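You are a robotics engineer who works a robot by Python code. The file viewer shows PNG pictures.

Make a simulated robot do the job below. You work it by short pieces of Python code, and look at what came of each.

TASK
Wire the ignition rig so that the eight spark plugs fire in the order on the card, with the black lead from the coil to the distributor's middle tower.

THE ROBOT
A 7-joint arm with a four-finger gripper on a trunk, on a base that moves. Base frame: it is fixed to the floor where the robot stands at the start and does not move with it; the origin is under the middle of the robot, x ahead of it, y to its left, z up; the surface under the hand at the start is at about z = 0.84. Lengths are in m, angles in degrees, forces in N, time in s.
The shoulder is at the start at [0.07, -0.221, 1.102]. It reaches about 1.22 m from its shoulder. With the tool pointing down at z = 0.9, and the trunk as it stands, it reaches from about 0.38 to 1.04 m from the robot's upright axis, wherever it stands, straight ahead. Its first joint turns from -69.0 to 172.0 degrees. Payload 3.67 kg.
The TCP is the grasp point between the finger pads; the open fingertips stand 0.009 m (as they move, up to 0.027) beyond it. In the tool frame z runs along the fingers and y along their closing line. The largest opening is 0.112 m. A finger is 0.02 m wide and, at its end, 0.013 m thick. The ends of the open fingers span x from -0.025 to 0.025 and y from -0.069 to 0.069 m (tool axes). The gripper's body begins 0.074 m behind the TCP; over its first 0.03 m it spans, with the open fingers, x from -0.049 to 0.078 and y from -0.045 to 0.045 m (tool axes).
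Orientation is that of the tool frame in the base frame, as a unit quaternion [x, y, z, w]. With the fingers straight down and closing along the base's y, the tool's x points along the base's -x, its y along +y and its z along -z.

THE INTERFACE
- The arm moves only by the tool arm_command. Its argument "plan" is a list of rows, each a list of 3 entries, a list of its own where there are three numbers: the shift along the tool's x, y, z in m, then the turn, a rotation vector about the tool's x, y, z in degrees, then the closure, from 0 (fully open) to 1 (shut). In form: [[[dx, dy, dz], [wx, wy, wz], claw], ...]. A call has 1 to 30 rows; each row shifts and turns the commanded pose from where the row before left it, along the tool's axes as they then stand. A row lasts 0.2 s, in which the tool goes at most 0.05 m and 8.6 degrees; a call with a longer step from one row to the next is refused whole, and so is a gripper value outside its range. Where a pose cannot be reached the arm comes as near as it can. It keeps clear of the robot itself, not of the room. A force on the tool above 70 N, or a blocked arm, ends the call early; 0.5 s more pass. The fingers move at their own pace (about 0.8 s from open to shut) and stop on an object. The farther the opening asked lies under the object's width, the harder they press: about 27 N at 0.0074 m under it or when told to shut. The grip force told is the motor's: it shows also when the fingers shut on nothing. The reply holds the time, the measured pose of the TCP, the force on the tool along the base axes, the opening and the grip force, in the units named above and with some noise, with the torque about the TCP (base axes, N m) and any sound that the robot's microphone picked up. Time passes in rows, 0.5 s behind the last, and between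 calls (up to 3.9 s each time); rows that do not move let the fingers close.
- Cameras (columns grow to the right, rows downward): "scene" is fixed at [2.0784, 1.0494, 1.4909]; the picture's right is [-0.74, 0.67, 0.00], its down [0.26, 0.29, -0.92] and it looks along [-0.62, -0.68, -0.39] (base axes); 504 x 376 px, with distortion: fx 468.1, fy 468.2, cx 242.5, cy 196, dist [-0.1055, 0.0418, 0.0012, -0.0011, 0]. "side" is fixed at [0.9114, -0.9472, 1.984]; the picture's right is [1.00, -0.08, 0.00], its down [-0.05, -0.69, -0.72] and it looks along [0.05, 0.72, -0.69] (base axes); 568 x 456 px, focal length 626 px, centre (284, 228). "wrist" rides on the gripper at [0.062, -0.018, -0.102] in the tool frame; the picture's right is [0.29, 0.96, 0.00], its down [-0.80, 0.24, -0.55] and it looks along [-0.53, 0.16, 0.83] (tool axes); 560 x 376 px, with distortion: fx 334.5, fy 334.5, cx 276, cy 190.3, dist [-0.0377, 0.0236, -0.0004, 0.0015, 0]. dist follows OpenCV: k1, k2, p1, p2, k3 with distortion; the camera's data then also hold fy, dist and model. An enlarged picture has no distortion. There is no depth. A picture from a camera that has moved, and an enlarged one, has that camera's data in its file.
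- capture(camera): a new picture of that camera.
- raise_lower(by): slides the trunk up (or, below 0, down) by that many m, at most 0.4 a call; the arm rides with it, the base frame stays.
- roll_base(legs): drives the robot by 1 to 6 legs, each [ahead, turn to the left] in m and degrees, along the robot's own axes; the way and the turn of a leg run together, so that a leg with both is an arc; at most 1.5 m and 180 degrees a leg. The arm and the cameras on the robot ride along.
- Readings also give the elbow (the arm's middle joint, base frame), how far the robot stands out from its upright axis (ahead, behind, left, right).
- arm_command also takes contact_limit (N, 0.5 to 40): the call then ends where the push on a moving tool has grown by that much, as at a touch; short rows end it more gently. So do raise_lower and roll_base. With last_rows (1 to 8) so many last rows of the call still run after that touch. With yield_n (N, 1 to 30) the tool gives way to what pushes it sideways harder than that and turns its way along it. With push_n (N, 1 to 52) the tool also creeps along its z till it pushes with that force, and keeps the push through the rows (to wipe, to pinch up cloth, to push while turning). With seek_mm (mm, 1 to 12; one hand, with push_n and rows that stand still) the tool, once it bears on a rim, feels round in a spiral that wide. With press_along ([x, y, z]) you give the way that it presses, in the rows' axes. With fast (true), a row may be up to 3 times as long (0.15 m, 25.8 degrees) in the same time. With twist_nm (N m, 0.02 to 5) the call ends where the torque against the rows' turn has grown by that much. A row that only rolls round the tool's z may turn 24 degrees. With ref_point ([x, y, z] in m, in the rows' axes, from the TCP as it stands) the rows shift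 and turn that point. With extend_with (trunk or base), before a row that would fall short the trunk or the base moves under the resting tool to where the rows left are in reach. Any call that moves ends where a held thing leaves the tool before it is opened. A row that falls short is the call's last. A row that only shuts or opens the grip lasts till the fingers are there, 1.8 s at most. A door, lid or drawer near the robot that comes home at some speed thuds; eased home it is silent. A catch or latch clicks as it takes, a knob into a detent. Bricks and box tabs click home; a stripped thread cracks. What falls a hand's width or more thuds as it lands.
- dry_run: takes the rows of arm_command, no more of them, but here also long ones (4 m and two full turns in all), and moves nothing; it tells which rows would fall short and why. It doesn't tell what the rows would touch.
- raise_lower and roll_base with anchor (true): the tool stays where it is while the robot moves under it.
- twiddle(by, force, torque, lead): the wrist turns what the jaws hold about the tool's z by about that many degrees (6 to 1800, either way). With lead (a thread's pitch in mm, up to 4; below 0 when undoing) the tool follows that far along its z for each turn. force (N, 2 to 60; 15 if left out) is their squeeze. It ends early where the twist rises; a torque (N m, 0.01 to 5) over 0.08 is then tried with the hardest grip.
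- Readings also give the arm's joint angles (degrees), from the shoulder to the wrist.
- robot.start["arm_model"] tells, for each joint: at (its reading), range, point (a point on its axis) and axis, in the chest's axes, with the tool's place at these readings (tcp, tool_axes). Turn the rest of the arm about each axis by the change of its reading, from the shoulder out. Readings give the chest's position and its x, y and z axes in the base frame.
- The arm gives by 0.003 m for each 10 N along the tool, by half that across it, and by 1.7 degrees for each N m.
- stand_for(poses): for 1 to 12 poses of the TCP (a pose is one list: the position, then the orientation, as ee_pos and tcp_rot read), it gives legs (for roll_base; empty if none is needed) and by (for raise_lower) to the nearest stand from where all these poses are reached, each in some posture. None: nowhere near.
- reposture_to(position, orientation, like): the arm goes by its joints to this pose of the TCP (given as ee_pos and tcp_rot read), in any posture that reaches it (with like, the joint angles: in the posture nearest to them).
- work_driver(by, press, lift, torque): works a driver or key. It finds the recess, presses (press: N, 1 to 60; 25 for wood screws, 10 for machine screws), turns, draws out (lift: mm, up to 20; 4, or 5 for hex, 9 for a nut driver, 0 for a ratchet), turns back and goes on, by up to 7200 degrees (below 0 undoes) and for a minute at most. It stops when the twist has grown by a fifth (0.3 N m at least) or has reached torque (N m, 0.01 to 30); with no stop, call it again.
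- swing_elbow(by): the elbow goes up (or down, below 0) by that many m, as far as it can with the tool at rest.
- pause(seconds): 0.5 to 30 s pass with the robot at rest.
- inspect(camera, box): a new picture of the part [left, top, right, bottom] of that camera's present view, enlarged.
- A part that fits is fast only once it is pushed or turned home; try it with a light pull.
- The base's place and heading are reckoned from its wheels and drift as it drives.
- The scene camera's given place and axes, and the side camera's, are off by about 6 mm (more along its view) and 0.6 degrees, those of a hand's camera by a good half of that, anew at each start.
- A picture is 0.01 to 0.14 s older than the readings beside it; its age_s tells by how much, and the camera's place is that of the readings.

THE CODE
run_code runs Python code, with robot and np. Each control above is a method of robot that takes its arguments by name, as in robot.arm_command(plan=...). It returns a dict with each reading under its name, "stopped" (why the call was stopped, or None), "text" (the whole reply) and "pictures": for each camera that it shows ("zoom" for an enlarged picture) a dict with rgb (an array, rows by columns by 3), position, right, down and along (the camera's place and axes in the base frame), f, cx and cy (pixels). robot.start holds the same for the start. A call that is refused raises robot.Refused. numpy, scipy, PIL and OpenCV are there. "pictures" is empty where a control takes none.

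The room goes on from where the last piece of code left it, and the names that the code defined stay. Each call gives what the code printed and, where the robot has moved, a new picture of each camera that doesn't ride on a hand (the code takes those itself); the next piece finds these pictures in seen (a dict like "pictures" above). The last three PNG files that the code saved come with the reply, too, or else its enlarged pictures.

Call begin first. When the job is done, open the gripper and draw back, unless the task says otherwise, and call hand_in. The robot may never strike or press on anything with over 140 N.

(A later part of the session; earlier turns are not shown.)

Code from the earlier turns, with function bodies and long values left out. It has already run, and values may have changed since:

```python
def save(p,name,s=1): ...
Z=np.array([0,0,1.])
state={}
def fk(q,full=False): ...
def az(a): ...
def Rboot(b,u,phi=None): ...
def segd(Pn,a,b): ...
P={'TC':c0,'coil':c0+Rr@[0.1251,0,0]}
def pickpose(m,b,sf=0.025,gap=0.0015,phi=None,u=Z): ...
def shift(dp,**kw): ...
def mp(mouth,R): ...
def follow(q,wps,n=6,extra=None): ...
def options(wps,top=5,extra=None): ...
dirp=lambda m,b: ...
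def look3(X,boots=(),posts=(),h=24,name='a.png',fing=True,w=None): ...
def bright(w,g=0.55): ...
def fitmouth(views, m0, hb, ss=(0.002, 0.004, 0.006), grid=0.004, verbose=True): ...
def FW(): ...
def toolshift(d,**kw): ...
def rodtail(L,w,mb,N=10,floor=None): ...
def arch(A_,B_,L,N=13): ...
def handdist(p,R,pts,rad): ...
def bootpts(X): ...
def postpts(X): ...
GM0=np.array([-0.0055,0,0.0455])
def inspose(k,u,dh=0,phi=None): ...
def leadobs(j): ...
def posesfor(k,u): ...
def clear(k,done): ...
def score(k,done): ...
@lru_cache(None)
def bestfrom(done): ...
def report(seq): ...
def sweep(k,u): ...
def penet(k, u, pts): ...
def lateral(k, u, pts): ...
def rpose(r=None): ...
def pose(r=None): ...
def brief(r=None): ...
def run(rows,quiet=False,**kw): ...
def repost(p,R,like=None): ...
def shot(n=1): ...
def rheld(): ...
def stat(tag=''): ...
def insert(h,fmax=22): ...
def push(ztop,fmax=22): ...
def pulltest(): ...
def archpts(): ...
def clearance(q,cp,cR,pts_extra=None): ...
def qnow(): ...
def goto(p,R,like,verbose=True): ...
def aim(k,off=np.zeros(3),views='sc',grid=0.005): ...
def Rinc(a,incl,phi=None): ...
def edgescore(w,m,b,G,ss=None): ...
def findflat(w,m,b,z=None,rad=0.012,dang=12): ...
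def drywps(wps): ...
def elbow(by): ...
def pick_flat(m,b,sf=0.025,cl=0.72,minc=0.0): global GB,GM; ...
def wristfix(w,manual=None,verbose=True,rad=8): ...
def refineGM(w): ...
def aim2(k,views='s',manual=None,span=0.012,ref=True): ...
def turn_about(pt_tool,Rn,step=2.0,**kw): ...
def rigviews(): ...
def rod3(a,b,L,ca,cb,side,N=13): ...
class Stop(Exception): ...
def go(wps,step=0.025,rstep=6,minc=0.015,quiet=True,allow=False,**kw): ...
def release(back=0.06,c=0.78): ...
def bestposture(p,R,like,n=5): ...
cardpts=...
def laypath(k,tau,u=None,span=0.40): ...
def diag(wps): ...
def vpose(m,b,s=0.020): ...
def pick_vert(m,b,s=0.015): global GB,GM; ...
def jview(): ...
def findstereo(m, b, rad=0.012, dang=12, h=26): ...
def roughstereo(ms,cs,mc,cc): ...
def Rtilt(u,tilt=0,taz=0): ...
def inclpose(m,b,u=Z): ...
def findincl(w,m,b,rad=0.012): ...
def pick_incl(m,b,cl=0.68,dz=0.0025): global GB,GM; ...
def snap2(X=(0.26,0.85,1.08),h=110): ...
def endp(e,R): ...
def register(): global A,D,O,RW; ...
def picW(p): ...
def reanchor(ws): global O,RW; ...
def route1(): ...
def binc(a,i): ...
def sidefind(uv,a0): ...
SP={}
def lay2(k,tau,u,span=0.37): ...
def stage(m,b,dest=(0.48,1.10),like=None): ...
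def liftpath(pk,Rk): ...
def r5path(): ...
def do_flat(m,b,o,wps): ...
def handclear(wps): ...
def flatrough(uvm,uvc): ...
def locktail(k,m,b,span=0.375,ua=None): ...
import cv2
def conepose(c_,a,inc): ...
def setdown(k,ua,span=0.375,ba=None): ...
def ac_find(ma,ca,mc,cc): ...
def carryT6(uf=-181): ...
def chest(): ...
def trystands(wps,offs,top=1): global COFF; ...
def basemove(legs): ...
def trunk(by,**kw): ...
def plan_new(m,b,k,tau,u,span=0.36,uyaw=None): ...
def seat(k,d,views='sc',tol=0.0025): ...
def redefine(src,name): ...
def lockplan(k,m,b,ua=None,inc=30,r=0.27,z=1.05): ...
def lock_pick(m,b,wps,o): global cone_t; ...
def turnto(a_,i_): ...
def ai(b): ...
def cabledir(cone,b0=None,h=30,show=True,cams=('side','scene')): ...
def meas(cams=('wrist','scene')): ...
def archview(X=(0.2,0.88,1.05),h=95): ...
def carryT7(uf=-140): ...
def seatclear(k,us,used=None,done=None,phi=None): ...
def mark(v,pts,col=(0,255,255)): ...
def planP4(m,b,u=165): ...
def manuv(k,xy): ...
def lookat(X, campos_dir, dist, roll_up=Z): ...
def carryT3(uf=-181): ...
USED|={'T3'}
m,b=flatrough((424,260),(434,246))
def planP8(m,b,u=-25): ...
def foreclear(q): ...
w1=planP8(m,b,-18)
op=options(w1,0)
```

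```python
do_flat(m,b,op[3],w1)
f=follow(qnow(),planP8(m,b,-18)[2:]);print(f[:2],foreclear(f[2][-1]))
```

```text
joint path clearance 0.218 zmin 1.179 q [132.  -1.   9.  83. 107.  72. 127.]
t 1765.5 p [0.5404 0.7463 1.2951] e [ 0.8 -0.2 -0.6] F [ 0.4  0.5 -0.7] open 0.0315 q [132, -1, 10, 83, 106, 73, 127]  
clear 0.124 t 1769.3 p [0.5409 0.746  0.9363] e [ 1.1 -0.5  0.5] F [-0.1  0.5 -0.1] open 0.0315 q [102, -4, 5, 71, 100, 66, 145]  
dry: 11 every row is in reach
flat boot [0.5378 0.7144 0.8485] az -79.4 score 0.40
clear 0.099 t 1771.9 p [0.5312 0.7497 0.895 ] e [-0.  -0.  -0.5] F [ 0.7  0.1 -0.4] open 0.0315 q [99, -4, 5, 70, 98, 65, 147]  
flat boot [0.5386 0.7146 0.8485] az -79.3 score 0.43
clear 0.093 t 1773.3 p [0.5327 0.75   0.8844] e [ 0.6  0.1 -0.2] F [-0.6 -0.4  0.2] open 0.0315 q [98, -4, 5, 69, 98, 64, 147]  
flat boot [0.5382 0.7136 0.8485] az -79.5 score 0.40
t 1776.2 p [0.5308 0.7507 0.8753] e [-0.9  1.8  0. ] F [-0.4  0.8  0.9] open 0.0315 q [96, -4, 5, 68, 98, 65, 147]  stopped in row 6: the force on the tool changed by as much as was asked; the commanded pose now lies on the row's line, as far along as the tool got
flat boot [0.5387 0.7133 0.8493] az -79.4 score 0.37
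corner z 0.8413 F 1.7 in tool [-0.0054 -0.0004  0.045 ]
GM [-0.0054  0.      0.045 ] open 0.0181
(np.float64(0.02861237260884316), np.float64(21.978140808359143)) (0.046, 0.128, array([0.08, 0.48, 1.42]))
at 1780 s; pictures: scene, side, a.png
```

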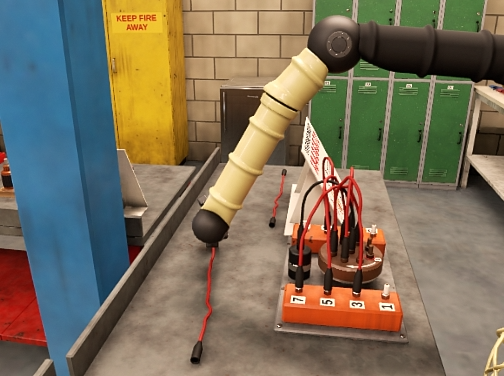

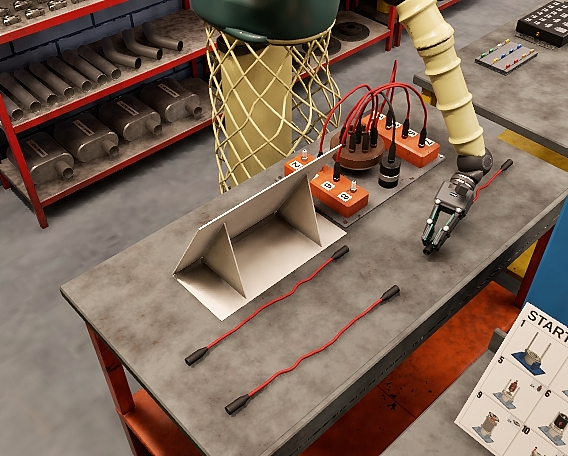

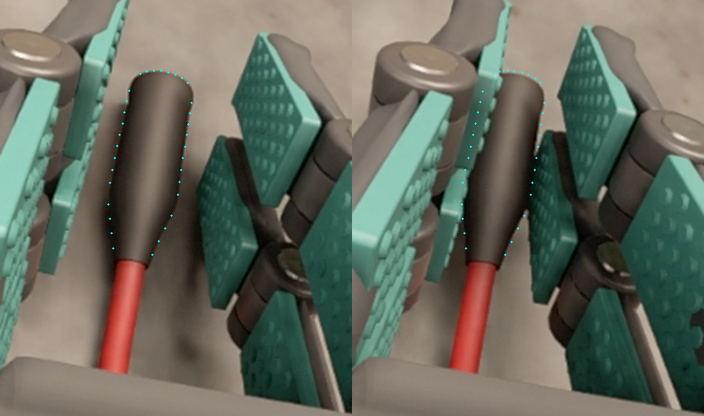

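```python
w1=planP8(m,b,-18)
go(w1[2:6],step=0.012,rstep=3,contact_limit=4);print(foreclear(qnow()))
f=follow(qnow(),w1[6:]);print(f[:2],[foreclear(q_)[:2] for q_ in f[2]])
save(snap2((0.38,0.85,1.0),140),'a.png')
```

```text
clear 0.075 t 1793.8 p [0.3888 0.7312 1.0263] e [-0.3  0.3 -0. ] F [ 1.  -0.5 -1.6] open 0.0181 q [106, 47, 48, 84, 135, 73, 62]  
(0.128, 0.204, array([0.08, 0.48, 1.44]))
(np.float64(0.028599007277547446), np.float64(32.3294042163935)) [(0.113, 0.175), (0.095, 0.153), (0.045, 0.13)]
at 1794 s; pictures: scene, side, a.png
```

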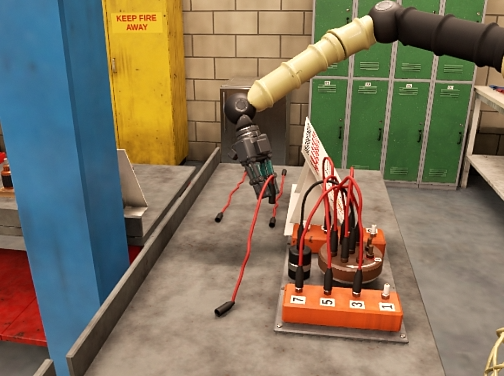

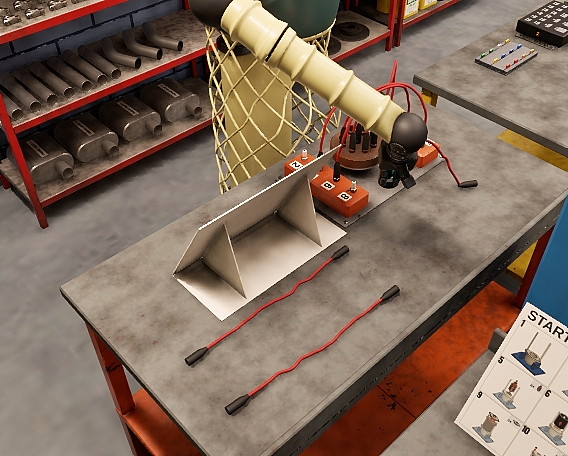

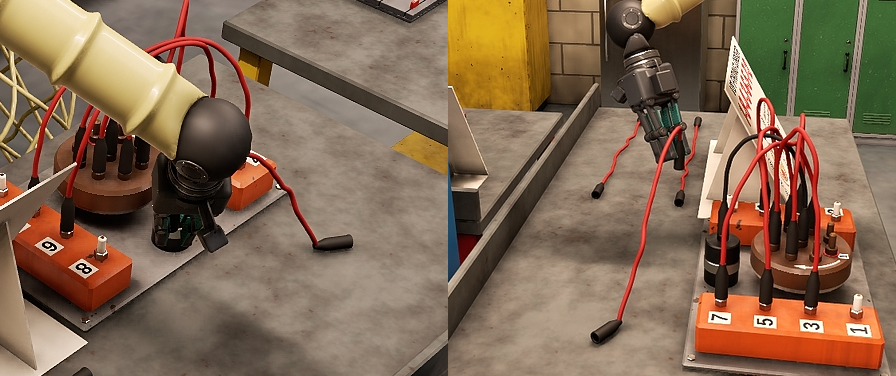

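```python
go(w1[6:8],step=0.008,rstep=3,contact_limit=3);print(foreclear(qnow()))
save(snap2((0.33,0.82,1.0),120),'b.png')
state['dw']=np.zeros(3)
d=aim2('P8','sc',span=0.012);print(d)
```

```text
clear 0.028 t 1798.2 p [0.3099 0.7189 1.0046] e [ 0.3 -0.1  0.1] F [-0.   0.1  0.1] open 0.0181 q [107, 49, 45, 94, 125, 78, 45]  
(0.089, 0.153, array([0.06, 0.47, 1.44]))
no tips
in-hand shift along, side mm 3.8 1.0 score 0.69
wrist-only mm [-0.2 -1.  31.2] | joint [ 4.1 -2.7 35.8] adj [-6.5  1.   1. ] score 0.44
[ 0.0041 -0.0027  0.0358]
at 1799 s; pictures: scene, side, b.png, a.png
```

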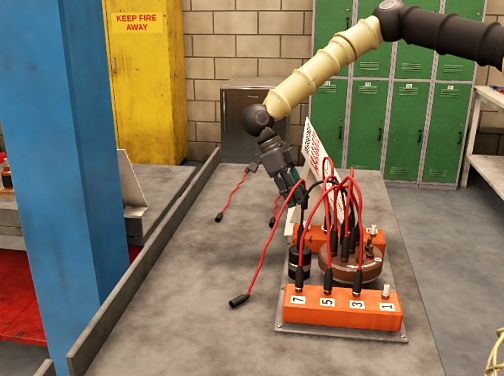

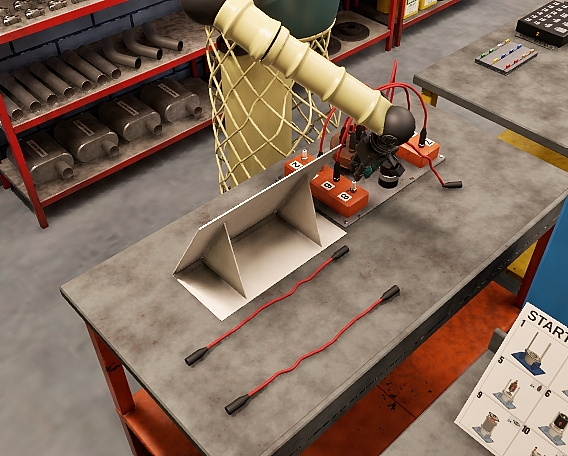

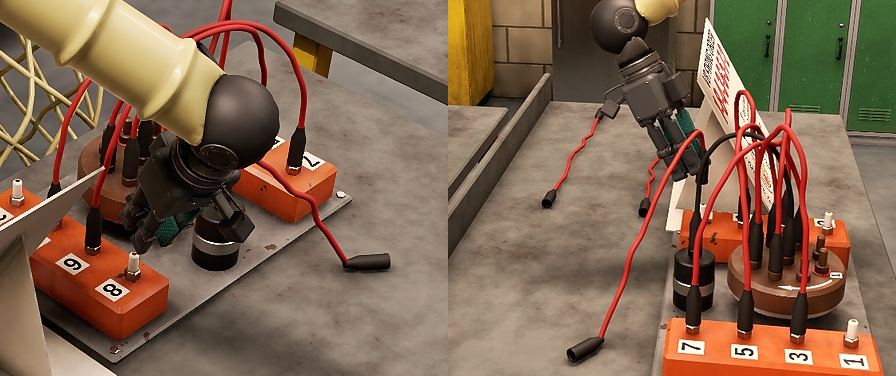

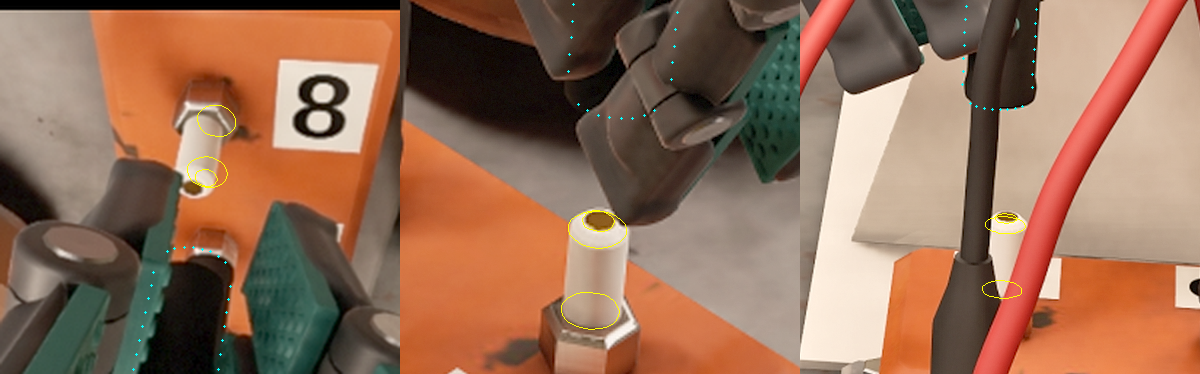

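```python
d=aim2('P8','sc',manual=manuv('P8',(192.5,187)),span=0.010,ref=False);print(d)
```

```text
wrist fix mm [ 1.4 -3.5 -2.2] {'P8': [0.0, -0.0]}
wrist-only mm [ 1.5 -3.5 32.9] | joint [ 4.  -2.9 35.7] adj [-3.5 -1.   1. ] score 0.43
[ 0.004  -0.0029  0.0357]
at 1799 s; pictures: scene, side, a.png
```

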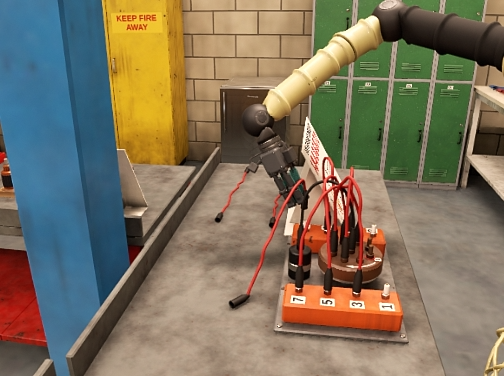

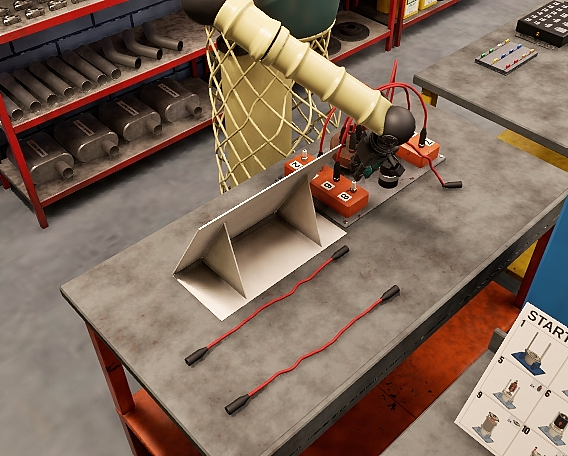

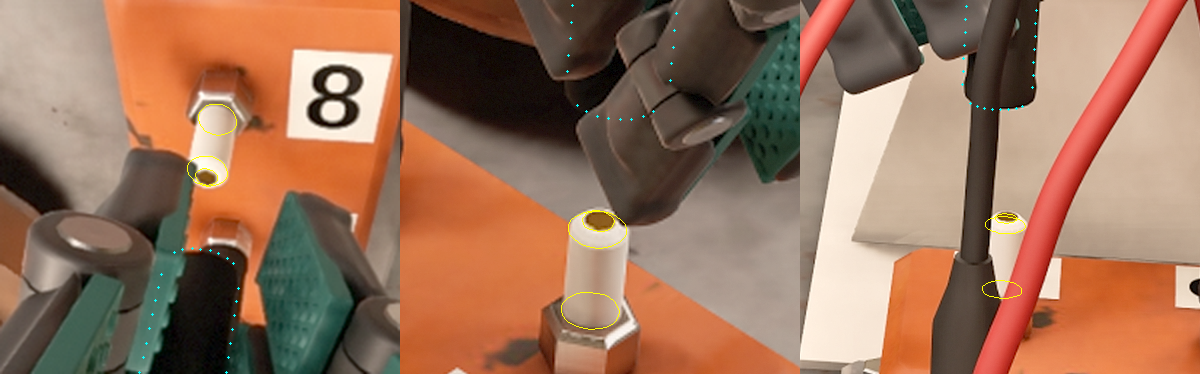

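```python
r=shift([-0.0043,0.0031,0],step=0.003,contact_limit=3,quiet=True)
r=shift([0,0,0.010-d[2]],step=0.004,contact_limit=3,quiet=True);print(r['stopped'],foreclear(qnow()))
d=aim2('P8','sc',span=0.007,ref=False);print(d)
```

```text
None (0.066, 0.136, array([0.07, 0.47, 1.43]))
wrist fix mm [ 0.4 -0.9 -4.9] {'T1': [0.0, -0.0]}
wrist-only mm [-4.1  2.1  4.5] | joint [-0.6  0.7 10.3] adj [-6.5  1.   2.5] score 0.43
[-0.0006  0.0007  0.0103]
at 1802 s; pictures: scene, side, a.png
```

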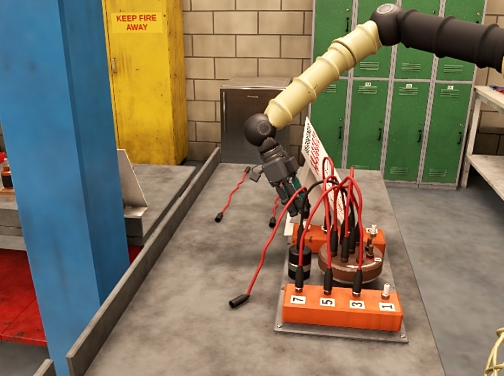

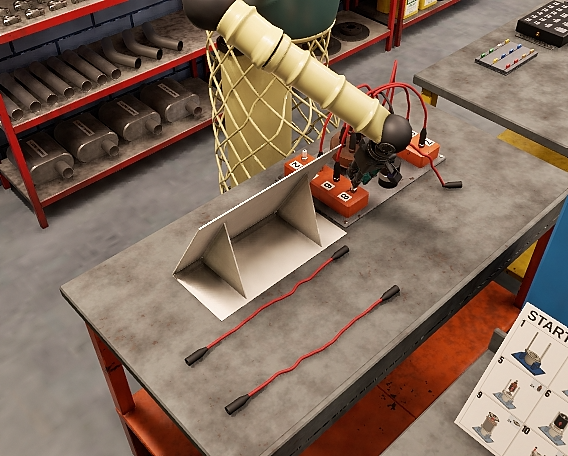

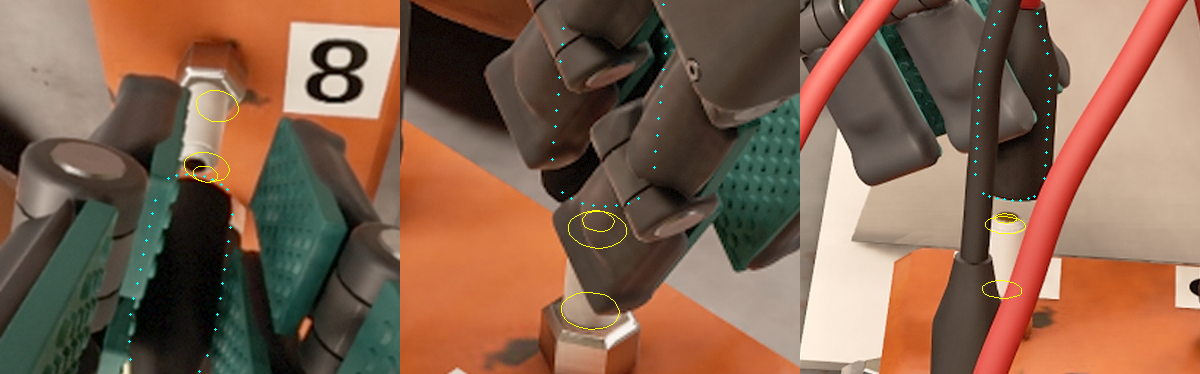

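```python
d=aim2('P8','sc',manual=manuv('P8',(196.5,166)),span=0.007,ref=False);print(d)
w,a,c,dw,M0=state['aim']
print(a['right'],a['down'],c['right'])
save(np.hstack([cv2.resize(bright(a,0.55)['rgb'][140:340,184:384],None,fx=2.5,fy=2.5,interpolation=cv2.INTER_CUBIC),cv2.resize(bright(c,0.55)['rgb'][100:300,152:352],None,fx=2.5,fy=2.5,interpolation=cv2.INTER_CUBIC)]),'b.png')
```

```text
wrist fix mm [ 1.  -3.6 -2. ] {'P8': [0.0, -0.0]}
wrist-only mm [-3.4 -0.6  7.4] | joint [-1.5 -1.4  9.5] adj [-3.   0.5  0.5] score 0.49
[-0.0015 -0.0014  0.0095]
[ 0.6921  0.7218 -0.0076] [ 0.4941 -0.4814 -0.7239] [-0.9899 -0.1419 -0.0054]
at 1803 s; pictures: scene, side, a.png, b.png
```

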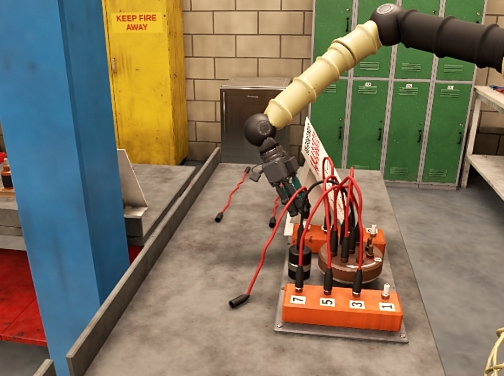

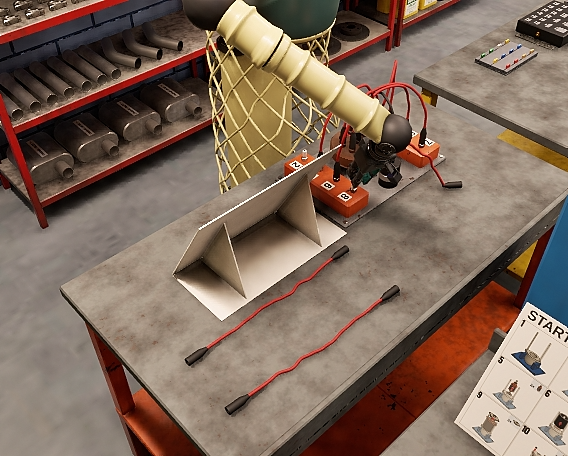

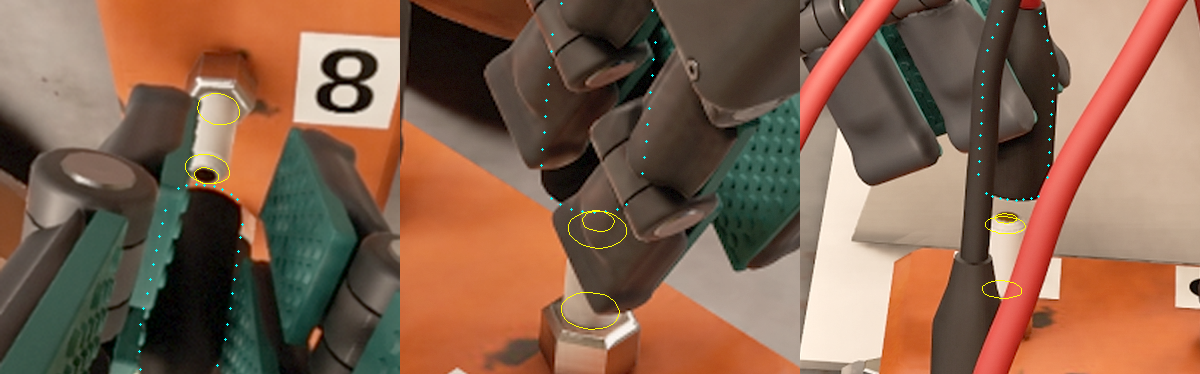

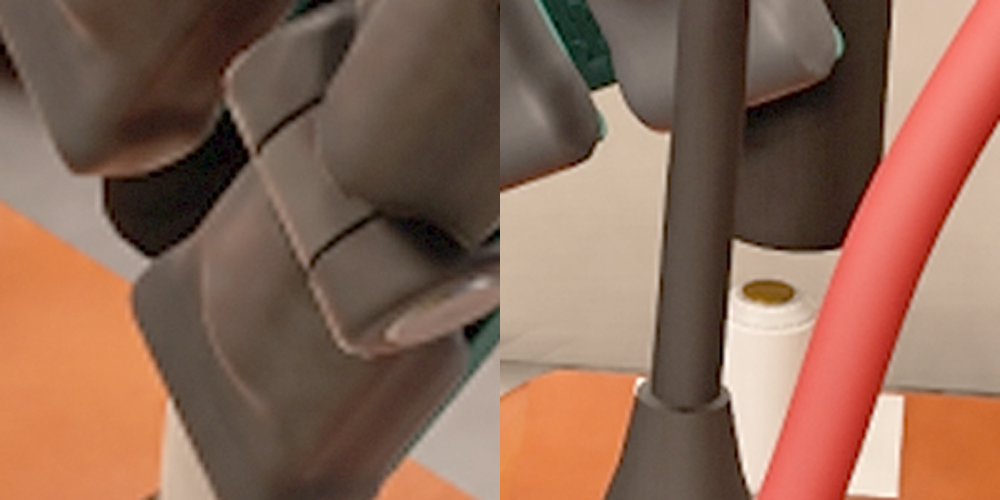

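```python
shift([0.0012,0.0012,0],quiet=True)
ok=insert(d[2])
if ok: print('holds',pulltest())
print(foreclear(qnow()))
save(snap2(P['P8']+[0,0,0.05],70),'b.png')
```

```text
entry mouth [0.279  0.7327 0.9316] F [-0.5 -2.3  4.5] open 0.0181  
heard snap
6:2,-1,1 8:-0,-1,2 8:-0,-2,3 10:-0,-2,3 11:-2,-2,2 15:-1,-2,2 15:-2,-3,5 16:-1,-2,8 16:-1,-3,11 17:-2,-4,10 21:-1,-3,10 SNAP
pull [(-0.3, 3.7), (-0.3, -1.3), (-0.3, -4.0)]
holds True
(0.047, 0.124, array([0.08, 0.48, 1.42]))
at 1816 s; pictures: scene, side, b.png
```

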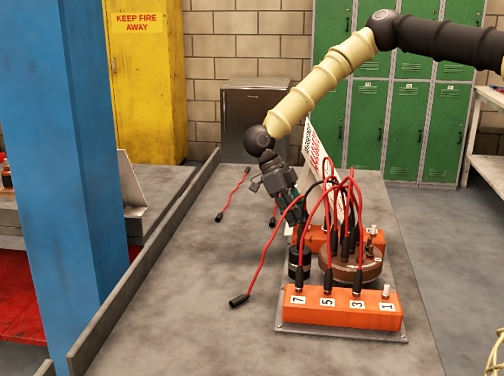

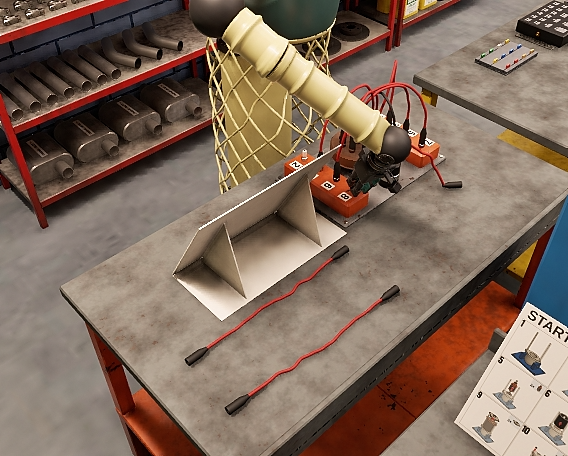

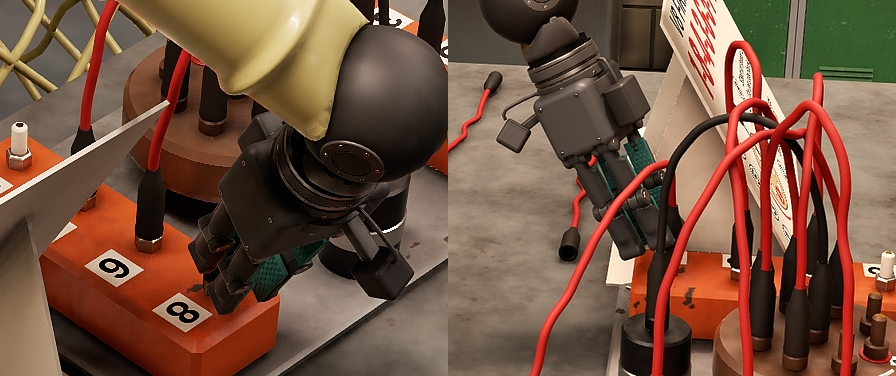

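```python
release(0.075,0.77);USED|={'P8'}
p,R=pose();wp=[(p+[0.04,-0.01,0.06],R),(p+[0.10,0.03,0.26],Rboot(-Z,az(-10),15))]
handclear(wp);assert drywps(wp);go(wp,step=0.012,contact_limit=3)
m,b=flatrough((461,184),(444,185));print(m,b)
ms,bs=findstereo(m-[0,0,0.0025],b,rad=0.006,dang=16)
GM=GM0.copy();GB=np.array([0.5,0,0.866])
w2,ua=lockplan('P8',m,b,ua=52);op=options(w2,3);handclear(w2)
save(snap2((0.38,0.88,0.98),120),'b.png')
```

```text
open mouth [0.2806 0.7306 0.9118] F [-1.1  0.  -0.3] open 0.0256  
back mouth [0.3161 0.7201 0.977 ] F [-0.7  0.1  0.2] open 0.0256  
hand to arches mm [41, 114]
dry: 3 every row is in reach
clear 0.187 t 1832.6 p [0.4413 0.741  1.2742] e [-0.6 -0.6 -0.1] F [-0.3 -1.   0.2] open 0.0256 q [122, 42, 52, 82, 125, 91, 39]  
flat boot [0.4426 1.0199 0.846 ] az 53.3 score 0.32
[0.4426 1.0199 0.8485] [0.5971 0.8022 0.    ]
stereo boot [0.4431 1.0195 0.8456] az 49.6 incl 0.8 score 0.66
0.103 16 [137.  15.  35.  99. 139.  56.  -9.] -> [103.   5.  27.  74. 134.  40. -12.]
0.093 16 [127.  25.  51.  99. 122.  67.   2.] -> [ 97.  14.  43.  74. 113.  50.  -4.]
0.073 10 [117.  30.  66.  99. 111.  77.   7.] -> [ 90.  19.  56.  74. 100.  58.  -1.]
hand to arches mm [168, 83, 82, 82, 146, 144, 144, 151, 146]
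at 1833 s; pictures: scene, side, a.png, b.png
```

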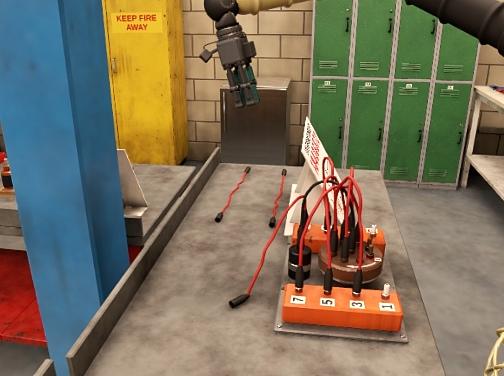

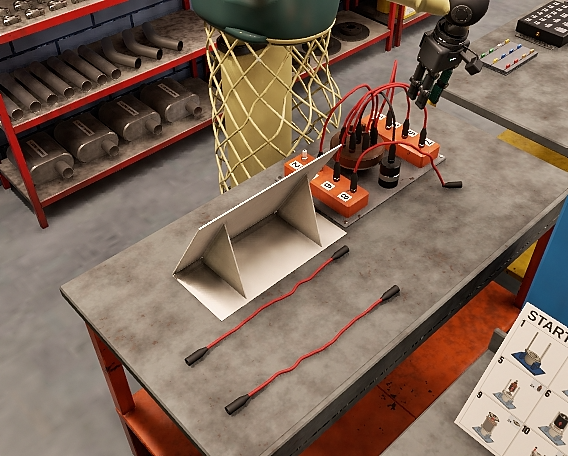

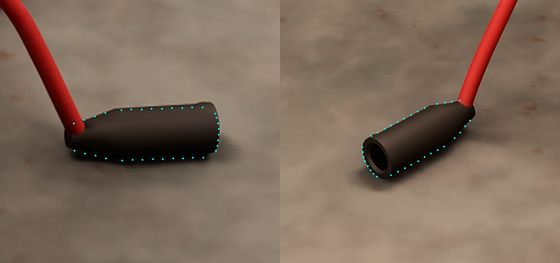

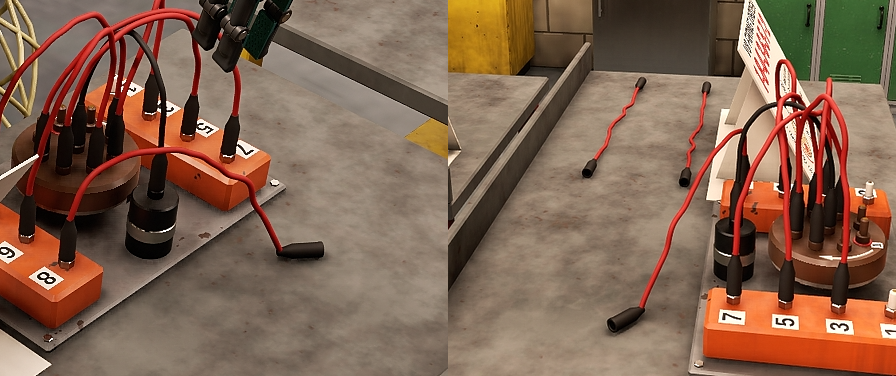

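```python
b=az(50)
w2,ua=lockplan('P8',m,b,ua=52);op=options(w2,0)
cb=lock_pick(m,b,w2,op[0])
```

```text
joint path clearance 0.167 zmin 1.247 q [137.  14.  34.  99. 140.  56.  -6.]
t 1835.8 p [0.4    1.0046 1.2482] e [0.3 0.  0.7] F [-0.4  0.7  0.9] open 0.0358 q [136, 16, 36, 99, 137, 57, -5]  
clear 0.129 t 1849.1 p [0.4298 1.004  0.9278] e [ 0.1 -0.5  0.2] F [1.  0.3 0.4] open 0.0358 q [111, 8, 27, 90, 127, 36, -1]  
dry: 10 every row is in reach
flat boot [0.4364 1.0201 0.8485] az 51.2 score 0.42
clear 0.11 t 1852.1 p [0.4273 1.0066 0.8881] e [ 0.2 -1.5  0.5] F [-0.2 -0.6  0.3] open 0.0358 q [108, 6, 26, 88, 126, 34, -1]  
flat boot [0.4356 1.02   0.8485] az 51.2 score 0.42
t 1855.1 p [0.4263 1.0066 0.8677] e [-0.1 -1.6 -0. ] F [0.  0.  0.3] open 0.0358 q [106, 6, 26, 87, 126, 34, -1]  stopped in row 6: the force on the tool changed by as much as was asked; the commanded pose now lies on the row's line, as far along as the tool got
tip z 0.8407
open 0.0185
clear 0.251 t 1865.4 p [0.4729 0.9685 1.0498] e [ 0.  -0.8 -0.5] F [ 0.3 -0.9 -0.8] open 0.0185 q [112, 1, 29, 70, 135, 79, -14]  
wrist fit 0.70; scene fit 0.94; cable -> boot dir az 25.1 incl 40.5 kink 24.3
at 1867 s; pictures: scene, side, a.png
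```

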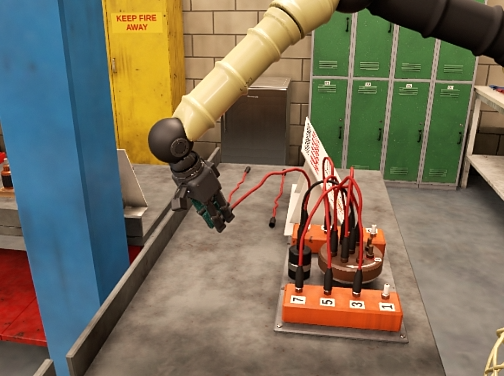

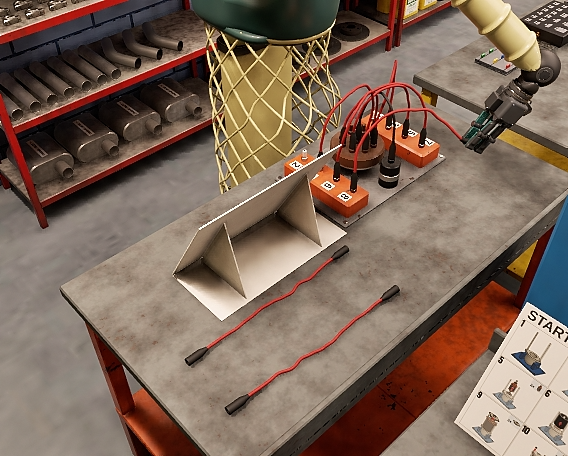

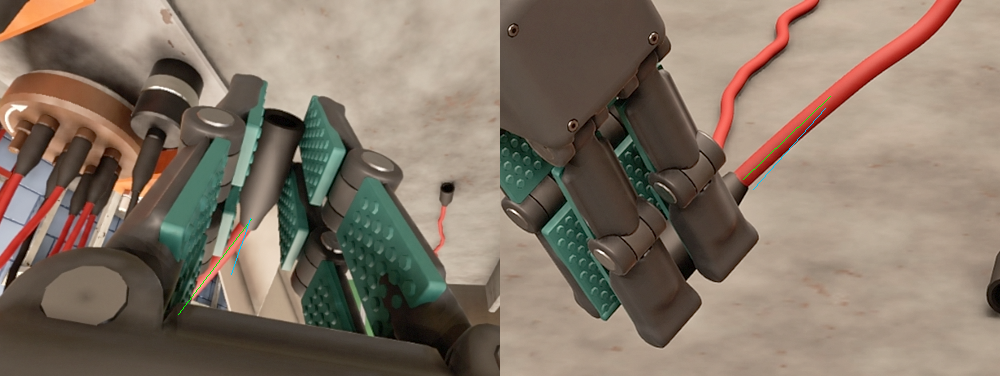

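```python
turnto(25,44);cb=meas(('side','scene'))
turnto(42,15);cb=meas(('side','scene'))
```

```text
side fit 1.00; scene fit 0.93; cable -> boot dir az 24.0 incl 44.2 kink 0.8
side fit 1.00; scene fit 0.97; cable -> boot dir az 31.5 incl 30.5 kink 18.2
at 1874 s; pictures: scene, side, a.png
```

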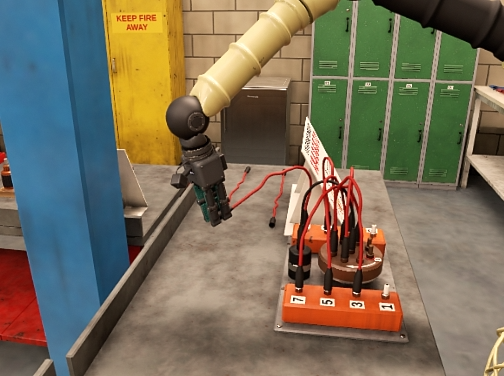

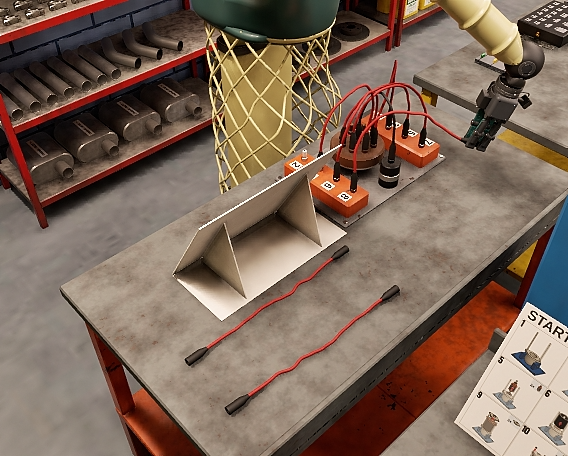

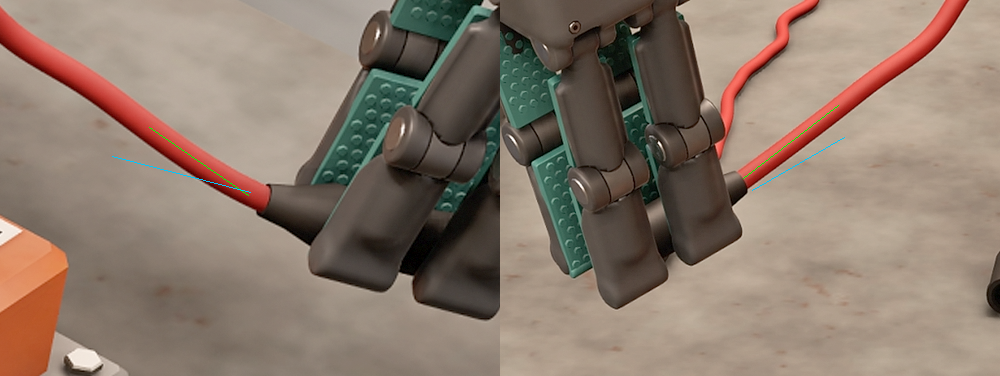

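```python
mg,T=setdown('P8',52,0.365,42)
```

```text
clear 0.142 t 1882.8 p [0.4972 1.0048 0.8809] e [-0.  -0.2  0.3] F [-0.1  0.1 -0.7] open 0.0177 q [101, 8, 32, 75, 126, 43, 1]  
t 1885.0 p [0.4979 1.005  0.8685] e [0.7 0.1 0. ] F [-0.4 -0.5  1.7] open 0.0177 q [100, 8, 32, 74, 126, 43, 1]  stopped in row 9: the force on the tool changed by as much as was asked; the commanded pose now lies on the row's line, as far along as the tool got
clear 0.164 t 1890.2 p [0.4969 1.0045 0.9205] e [-0.3 -0.3  0.8] F [ 0.4 -1.1  0.3] open 0.0297 q [104, 9, 33, 77, 126, 45, 2]  
clear 0.211 t 1891.4 p [0.4972 1.0048 1.0001] e [ 0.  -0.1  0.3] F [-0.5 -0.8  0.1] open 0.0297 q [110, 11, 36, 81, 127, 49, 2]
at 1893 s; pictures: scene, side, a.png
```

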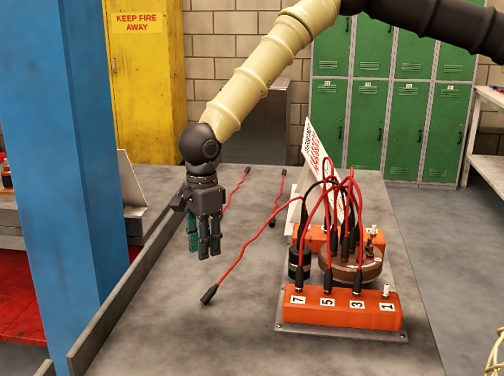

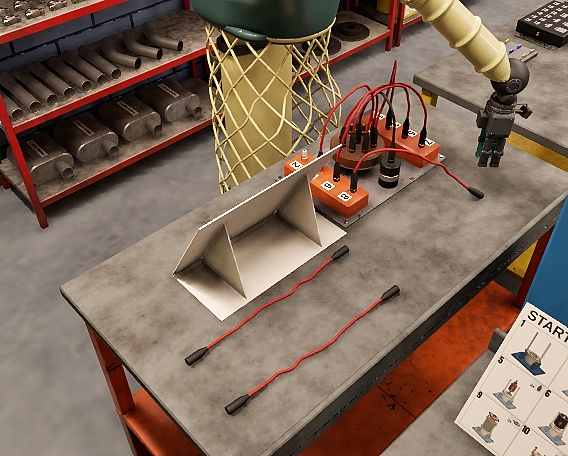

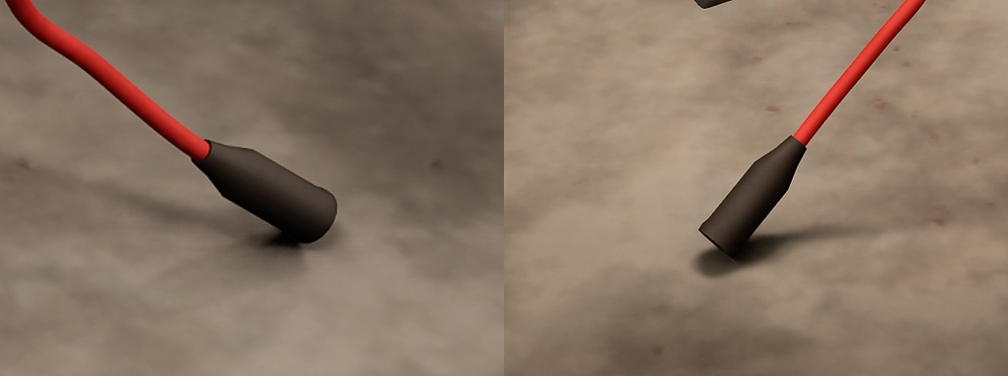

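```python
m,b=ac_find((322,216),(202,150),(717,244),(799,142))
GM=GM0.copy();GB=np.array([0.5,0,0.866])
pk,Rk=inclpose(m+[0,0,0.0025],b)
def carryT2(uf=145):
    return [mp([0.48,0.99,0.95],Rinc(45,48)),mp([0.41,0.94,1.07],Rtilt(55,25,55)),mp([0.33,0.90,1.145],Rtilt(80,28,75)),mp([0.25,0.885,1.16],Rtilt(105,30,100)),
      mp([0.18,0.895,1.16],Rtilt(130,33,120)),mp([0.122,0.925,1.125],Rtilt(uf+5,32,128)),mp([0.125,0.93,1.05],Rtilt(uf+3,14,128)),mp(P['T2']+Z*0.03,Rtilt(uf)),inspose('T2',uf)]
w3=[(pk-0.06*Rk[:,2]+[0,0,0.26],Rk),(pk-0.06*Rk[:,2],Rk),(pk,Rk)]+carryT2()
handclear(w3[2:])
res=trystands(w3,[(-0.08,0,0),(-0.1,0,0),(-0.12,0,0),(-0.14,0,0),(-0.16,0,0),(-0.12,0,-0.06)],2)
for p_,R_ in w3[3:]:
    c_=p_+R_@(GM-GB*0.055);print(np.linalg.norm(c_-P['P8']-[0,0,0.033]).round(3),end=' ')
```

```text
len 0.0556 [0.000973766949101147, 0.0009737669491010796] [5.997370662099595e-05, 5.997370662119986e-05]
stereo boot [0.5111 1.0204 0.8452] az 48.9 incl 34.5 score 0.67
hand to arches mm [102, 102, 108, 72, 44, 34, 31, 37, 19, 19]
(-0.08, 0, 0) [(0.076, 6, [124, 21, 37, 84, 140, 36, -19]), (0.088, 3, [133, -14, -8, 84, 53, -41, 98])]
(-0.1, 0, 0) [(0.086, 3, [131, -12, -7, 81, 49, -41, 102]), (0.083, 3, [131, -1, 7, 81, 23, -34, 118])]
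(-0.12, 0, 0) [(0.081, 3, [129, -12, -7, 77, 47, -43, 104]), (0.082, 3, [128, -16, -13, 77, 56, -46, 100])]
(-0.14, 0, 0) [(0.074, 3, [127, -11, -8, 72, 46, -44, 106]), (0.074, 3, [126, -16, -14, 72, 55, -48, 102])]
(-0.16, 0, 0) [(0.039, 16, [116, 17, 41, 68, 143, 43, -26]), (0.065, 3, [125, -11, -8, 68, 44, -46, 108])]
(-0.12, 0, -0.06) [(0.078, 3, [132, -17, -14, 76, 54, -50, 103]), (0.078, 3, [133, -12, -7, 76, 44, -46, 108])]
0.293 0.272 0.274 0.276 0.292 0.306 0.28 0.249 0.238
at 1893 s; pictures: a.png
```

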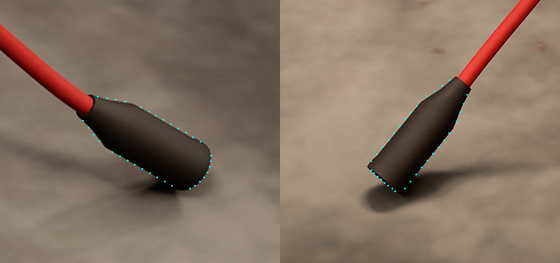

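```python
go([(pose()[0]+[0.04,0.0,0.26],pose()[1])])
basemove([[-0.11,0]])
op=options(w3,8)
```

```text
clear 0.378 t 1895.5 p [0.5371 1.0052 1.2596] e [-0.   0.3 -0.1] F [-0.5  0.4  0.5] open 0.0297 q [124, 14, 43, 74, 135, 70, -5]  
None [-0.461  1.075  1.364]
t 1897.2 p [0.4249 1.0043 1.2591] e [0. 0. 0.] F [0.5 0.1 0.1] open 0.0297 q [124, 14, 43, 74, 135, 70, -5]  
0.08 3 [130.  -1.   7.  79.  23. -35. 118.] -> [129. -18.  11. 129.  49.  29.   8.]
0.084 3 [130. -12.  -7.  79.  48. -42. 103.] -> [129. -18.  11. 129.  49.  29.   8.]
0.085 3 [130. -16. -13.  79.  56. -46.  99.] -> [129. -18.  11. 129.  49.  29.   8.]
0.063 9 [122.  20.  39.  79. 142.  39. -21.] -> [120.  10.  27. 129.  58.  55. -21.]
0.074 3 [127.  11.  24.  79. -12. -34. 142.] -> [129. -19.  11. 129.  48.  29.   8.]
0.062 8 [121.  20.  39.  79. -39. -39. 159.] -> [ 119.   10.   28.  129. -122.  -56.  159.]
0.051 9 [118.  23.  46.  79. 131.  42. -16.] -> [116.  17.  33. 129.  57.  63. -26.]
0.036 9 [113.  27.  55.  79. 121.  47. -10.] -> [110.  24.  39. 129.  56.  70. -32.]
at 1897 s; pictures: scene, side
```

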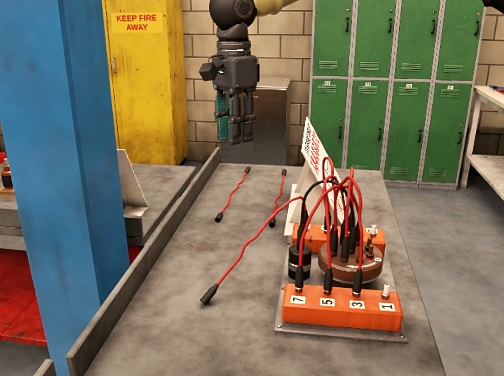

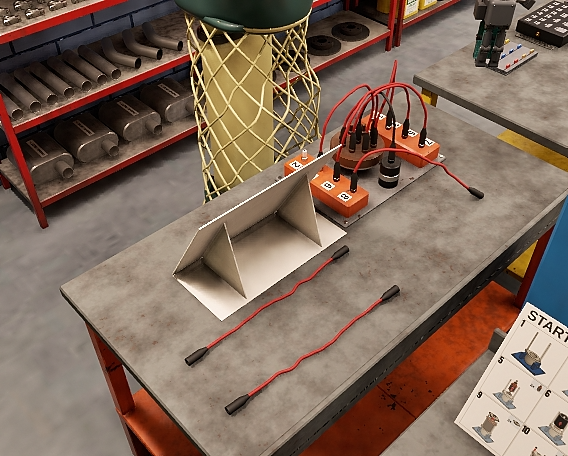

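```python
goto(*w3[0],op[3][2]);go([w3[1]],step=0.03)
ok=drywps(w3[2:]);print(ok)
if ok: w=pick_incl(m,b)
```

```text
joint path clearance 0.193 zmin 1.204 q [122.  20.  39.  79. 142.  39. -21.]
t 1898.7 p [0.4845 0.9897 1.203 ] e [ 0.1 -0.2 -1.2] F [ 0.3 -0.5 -0.3] open 0.0297 q [120, 21, 41, 78, 138, 40, -19]  
clear 0.087 t 1901.1 p [0.4851 0.9913 0.9442] e [0.5 1.1 0. ] F [ 0.9  0.7 -0.6] open 0.0297 q [102, 17, 38, 72, 133, 26, -21]  
dry: 10 every row is in reach
True
clear 0.095 t 1903.1 p [0.4834 0.99   0.9573] e [-0.9  0.1  0.9] F [ 0.8 -0.5 -0.4] open 0.0356 q [103, 18, 38, 74, 133, 26, -21]  
incl boot [0.5012 1.0185 0.8477] az 48.6 score 0.42
clear 0.073 t 1905.6 p [0.4842 1.0005 0.9173] e [-0.2  0.9 -0.2] F [-0.2 -0.2  0.1] open 0.0356 q [99, 16, 38, 71, 133, 24, -20]  
incl boot [0.5014 1.0193 0.8477] az 48.6 score 0.39
clear 0.063 t 1907.3 p [0.4894 1.0068 0.8991] e [-0.   0.9  0.2] F [-0.  -0.6 -0.2] open 0.0356 q [97, 15, 39, 68, 132, 24, -21]  
incl boot [0.5013 1.0183 0.8477] az 48.6 score 0.40
clear 0.059 t 1909.2 p [0.4924 1.0077 0.8899] e [ 0.8  0.4 -0.1] F [-0.2 -0.1 -0.3] open 0.0356 q [97, 15, 38, 68, 134, 24, -22]  
incl boot [0.5009 1.0193 0.8477] az 48.7 score 0.42
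GM [-0.005   0.      0.0445] GB [0.5   0.    0.866] open 0.0185
in-hand shift along, side mm -0.6 -0.4 score 0.73
at 1913 s; pictures: scene, side, a.png
```

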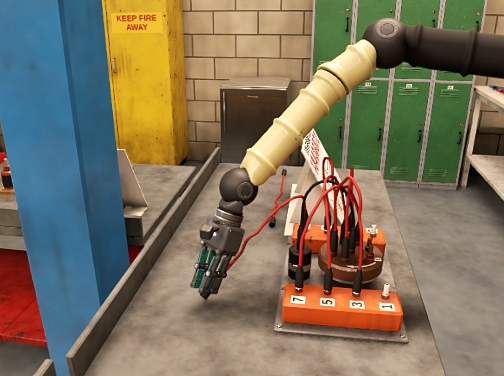

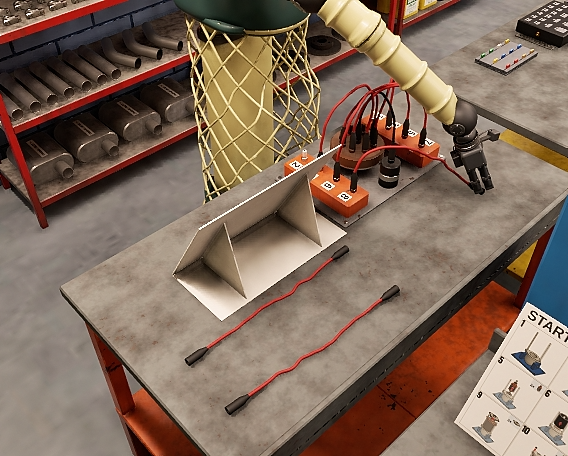

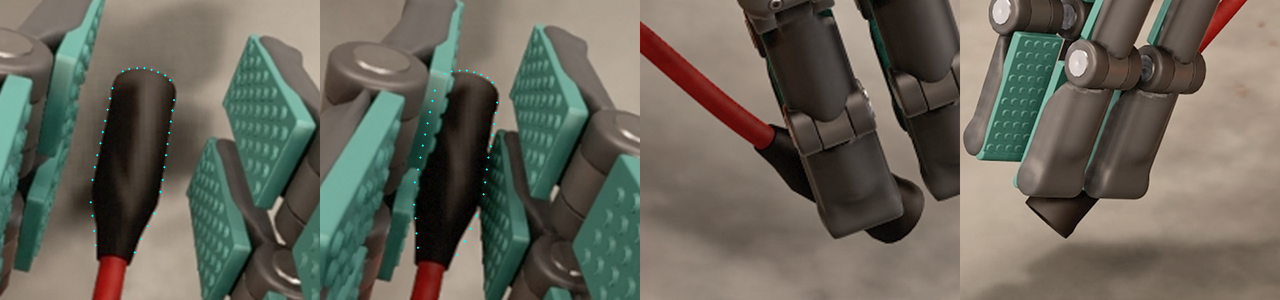

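```python
cw=carryT2();ims=[]
go(cw[:4],step=0.012,rstep=3,contact_limit=4);ims.append(snap2((0.25,0.85,1.08),105))
go(cw[4:6],step=0.008,rstep=3,contact_limit=3);ims.append(snap2((0.2,0.85,1.08),100))
save(np.vstack(ims),'a.png')
```

```text
clear 0.231 t 1931.8 p [0.2467 0.8901 1.2041] e [ 0.2  0.6 -0.3] F [-1.1  0.   0.3] open 0.0185 q [136, 32, 36, 110, 121, 56, -55]  
clear 0.217 t 1938.9 p [0.112  0.9189 1.1694] e [-0.2 -0.1  0.9] F [ 0.5  0.3 -0.1] open 0.0177 q [137, 43, 38, 131, 104, 46, -81]
at 1939 s; pictures: scene, side, a.png
```

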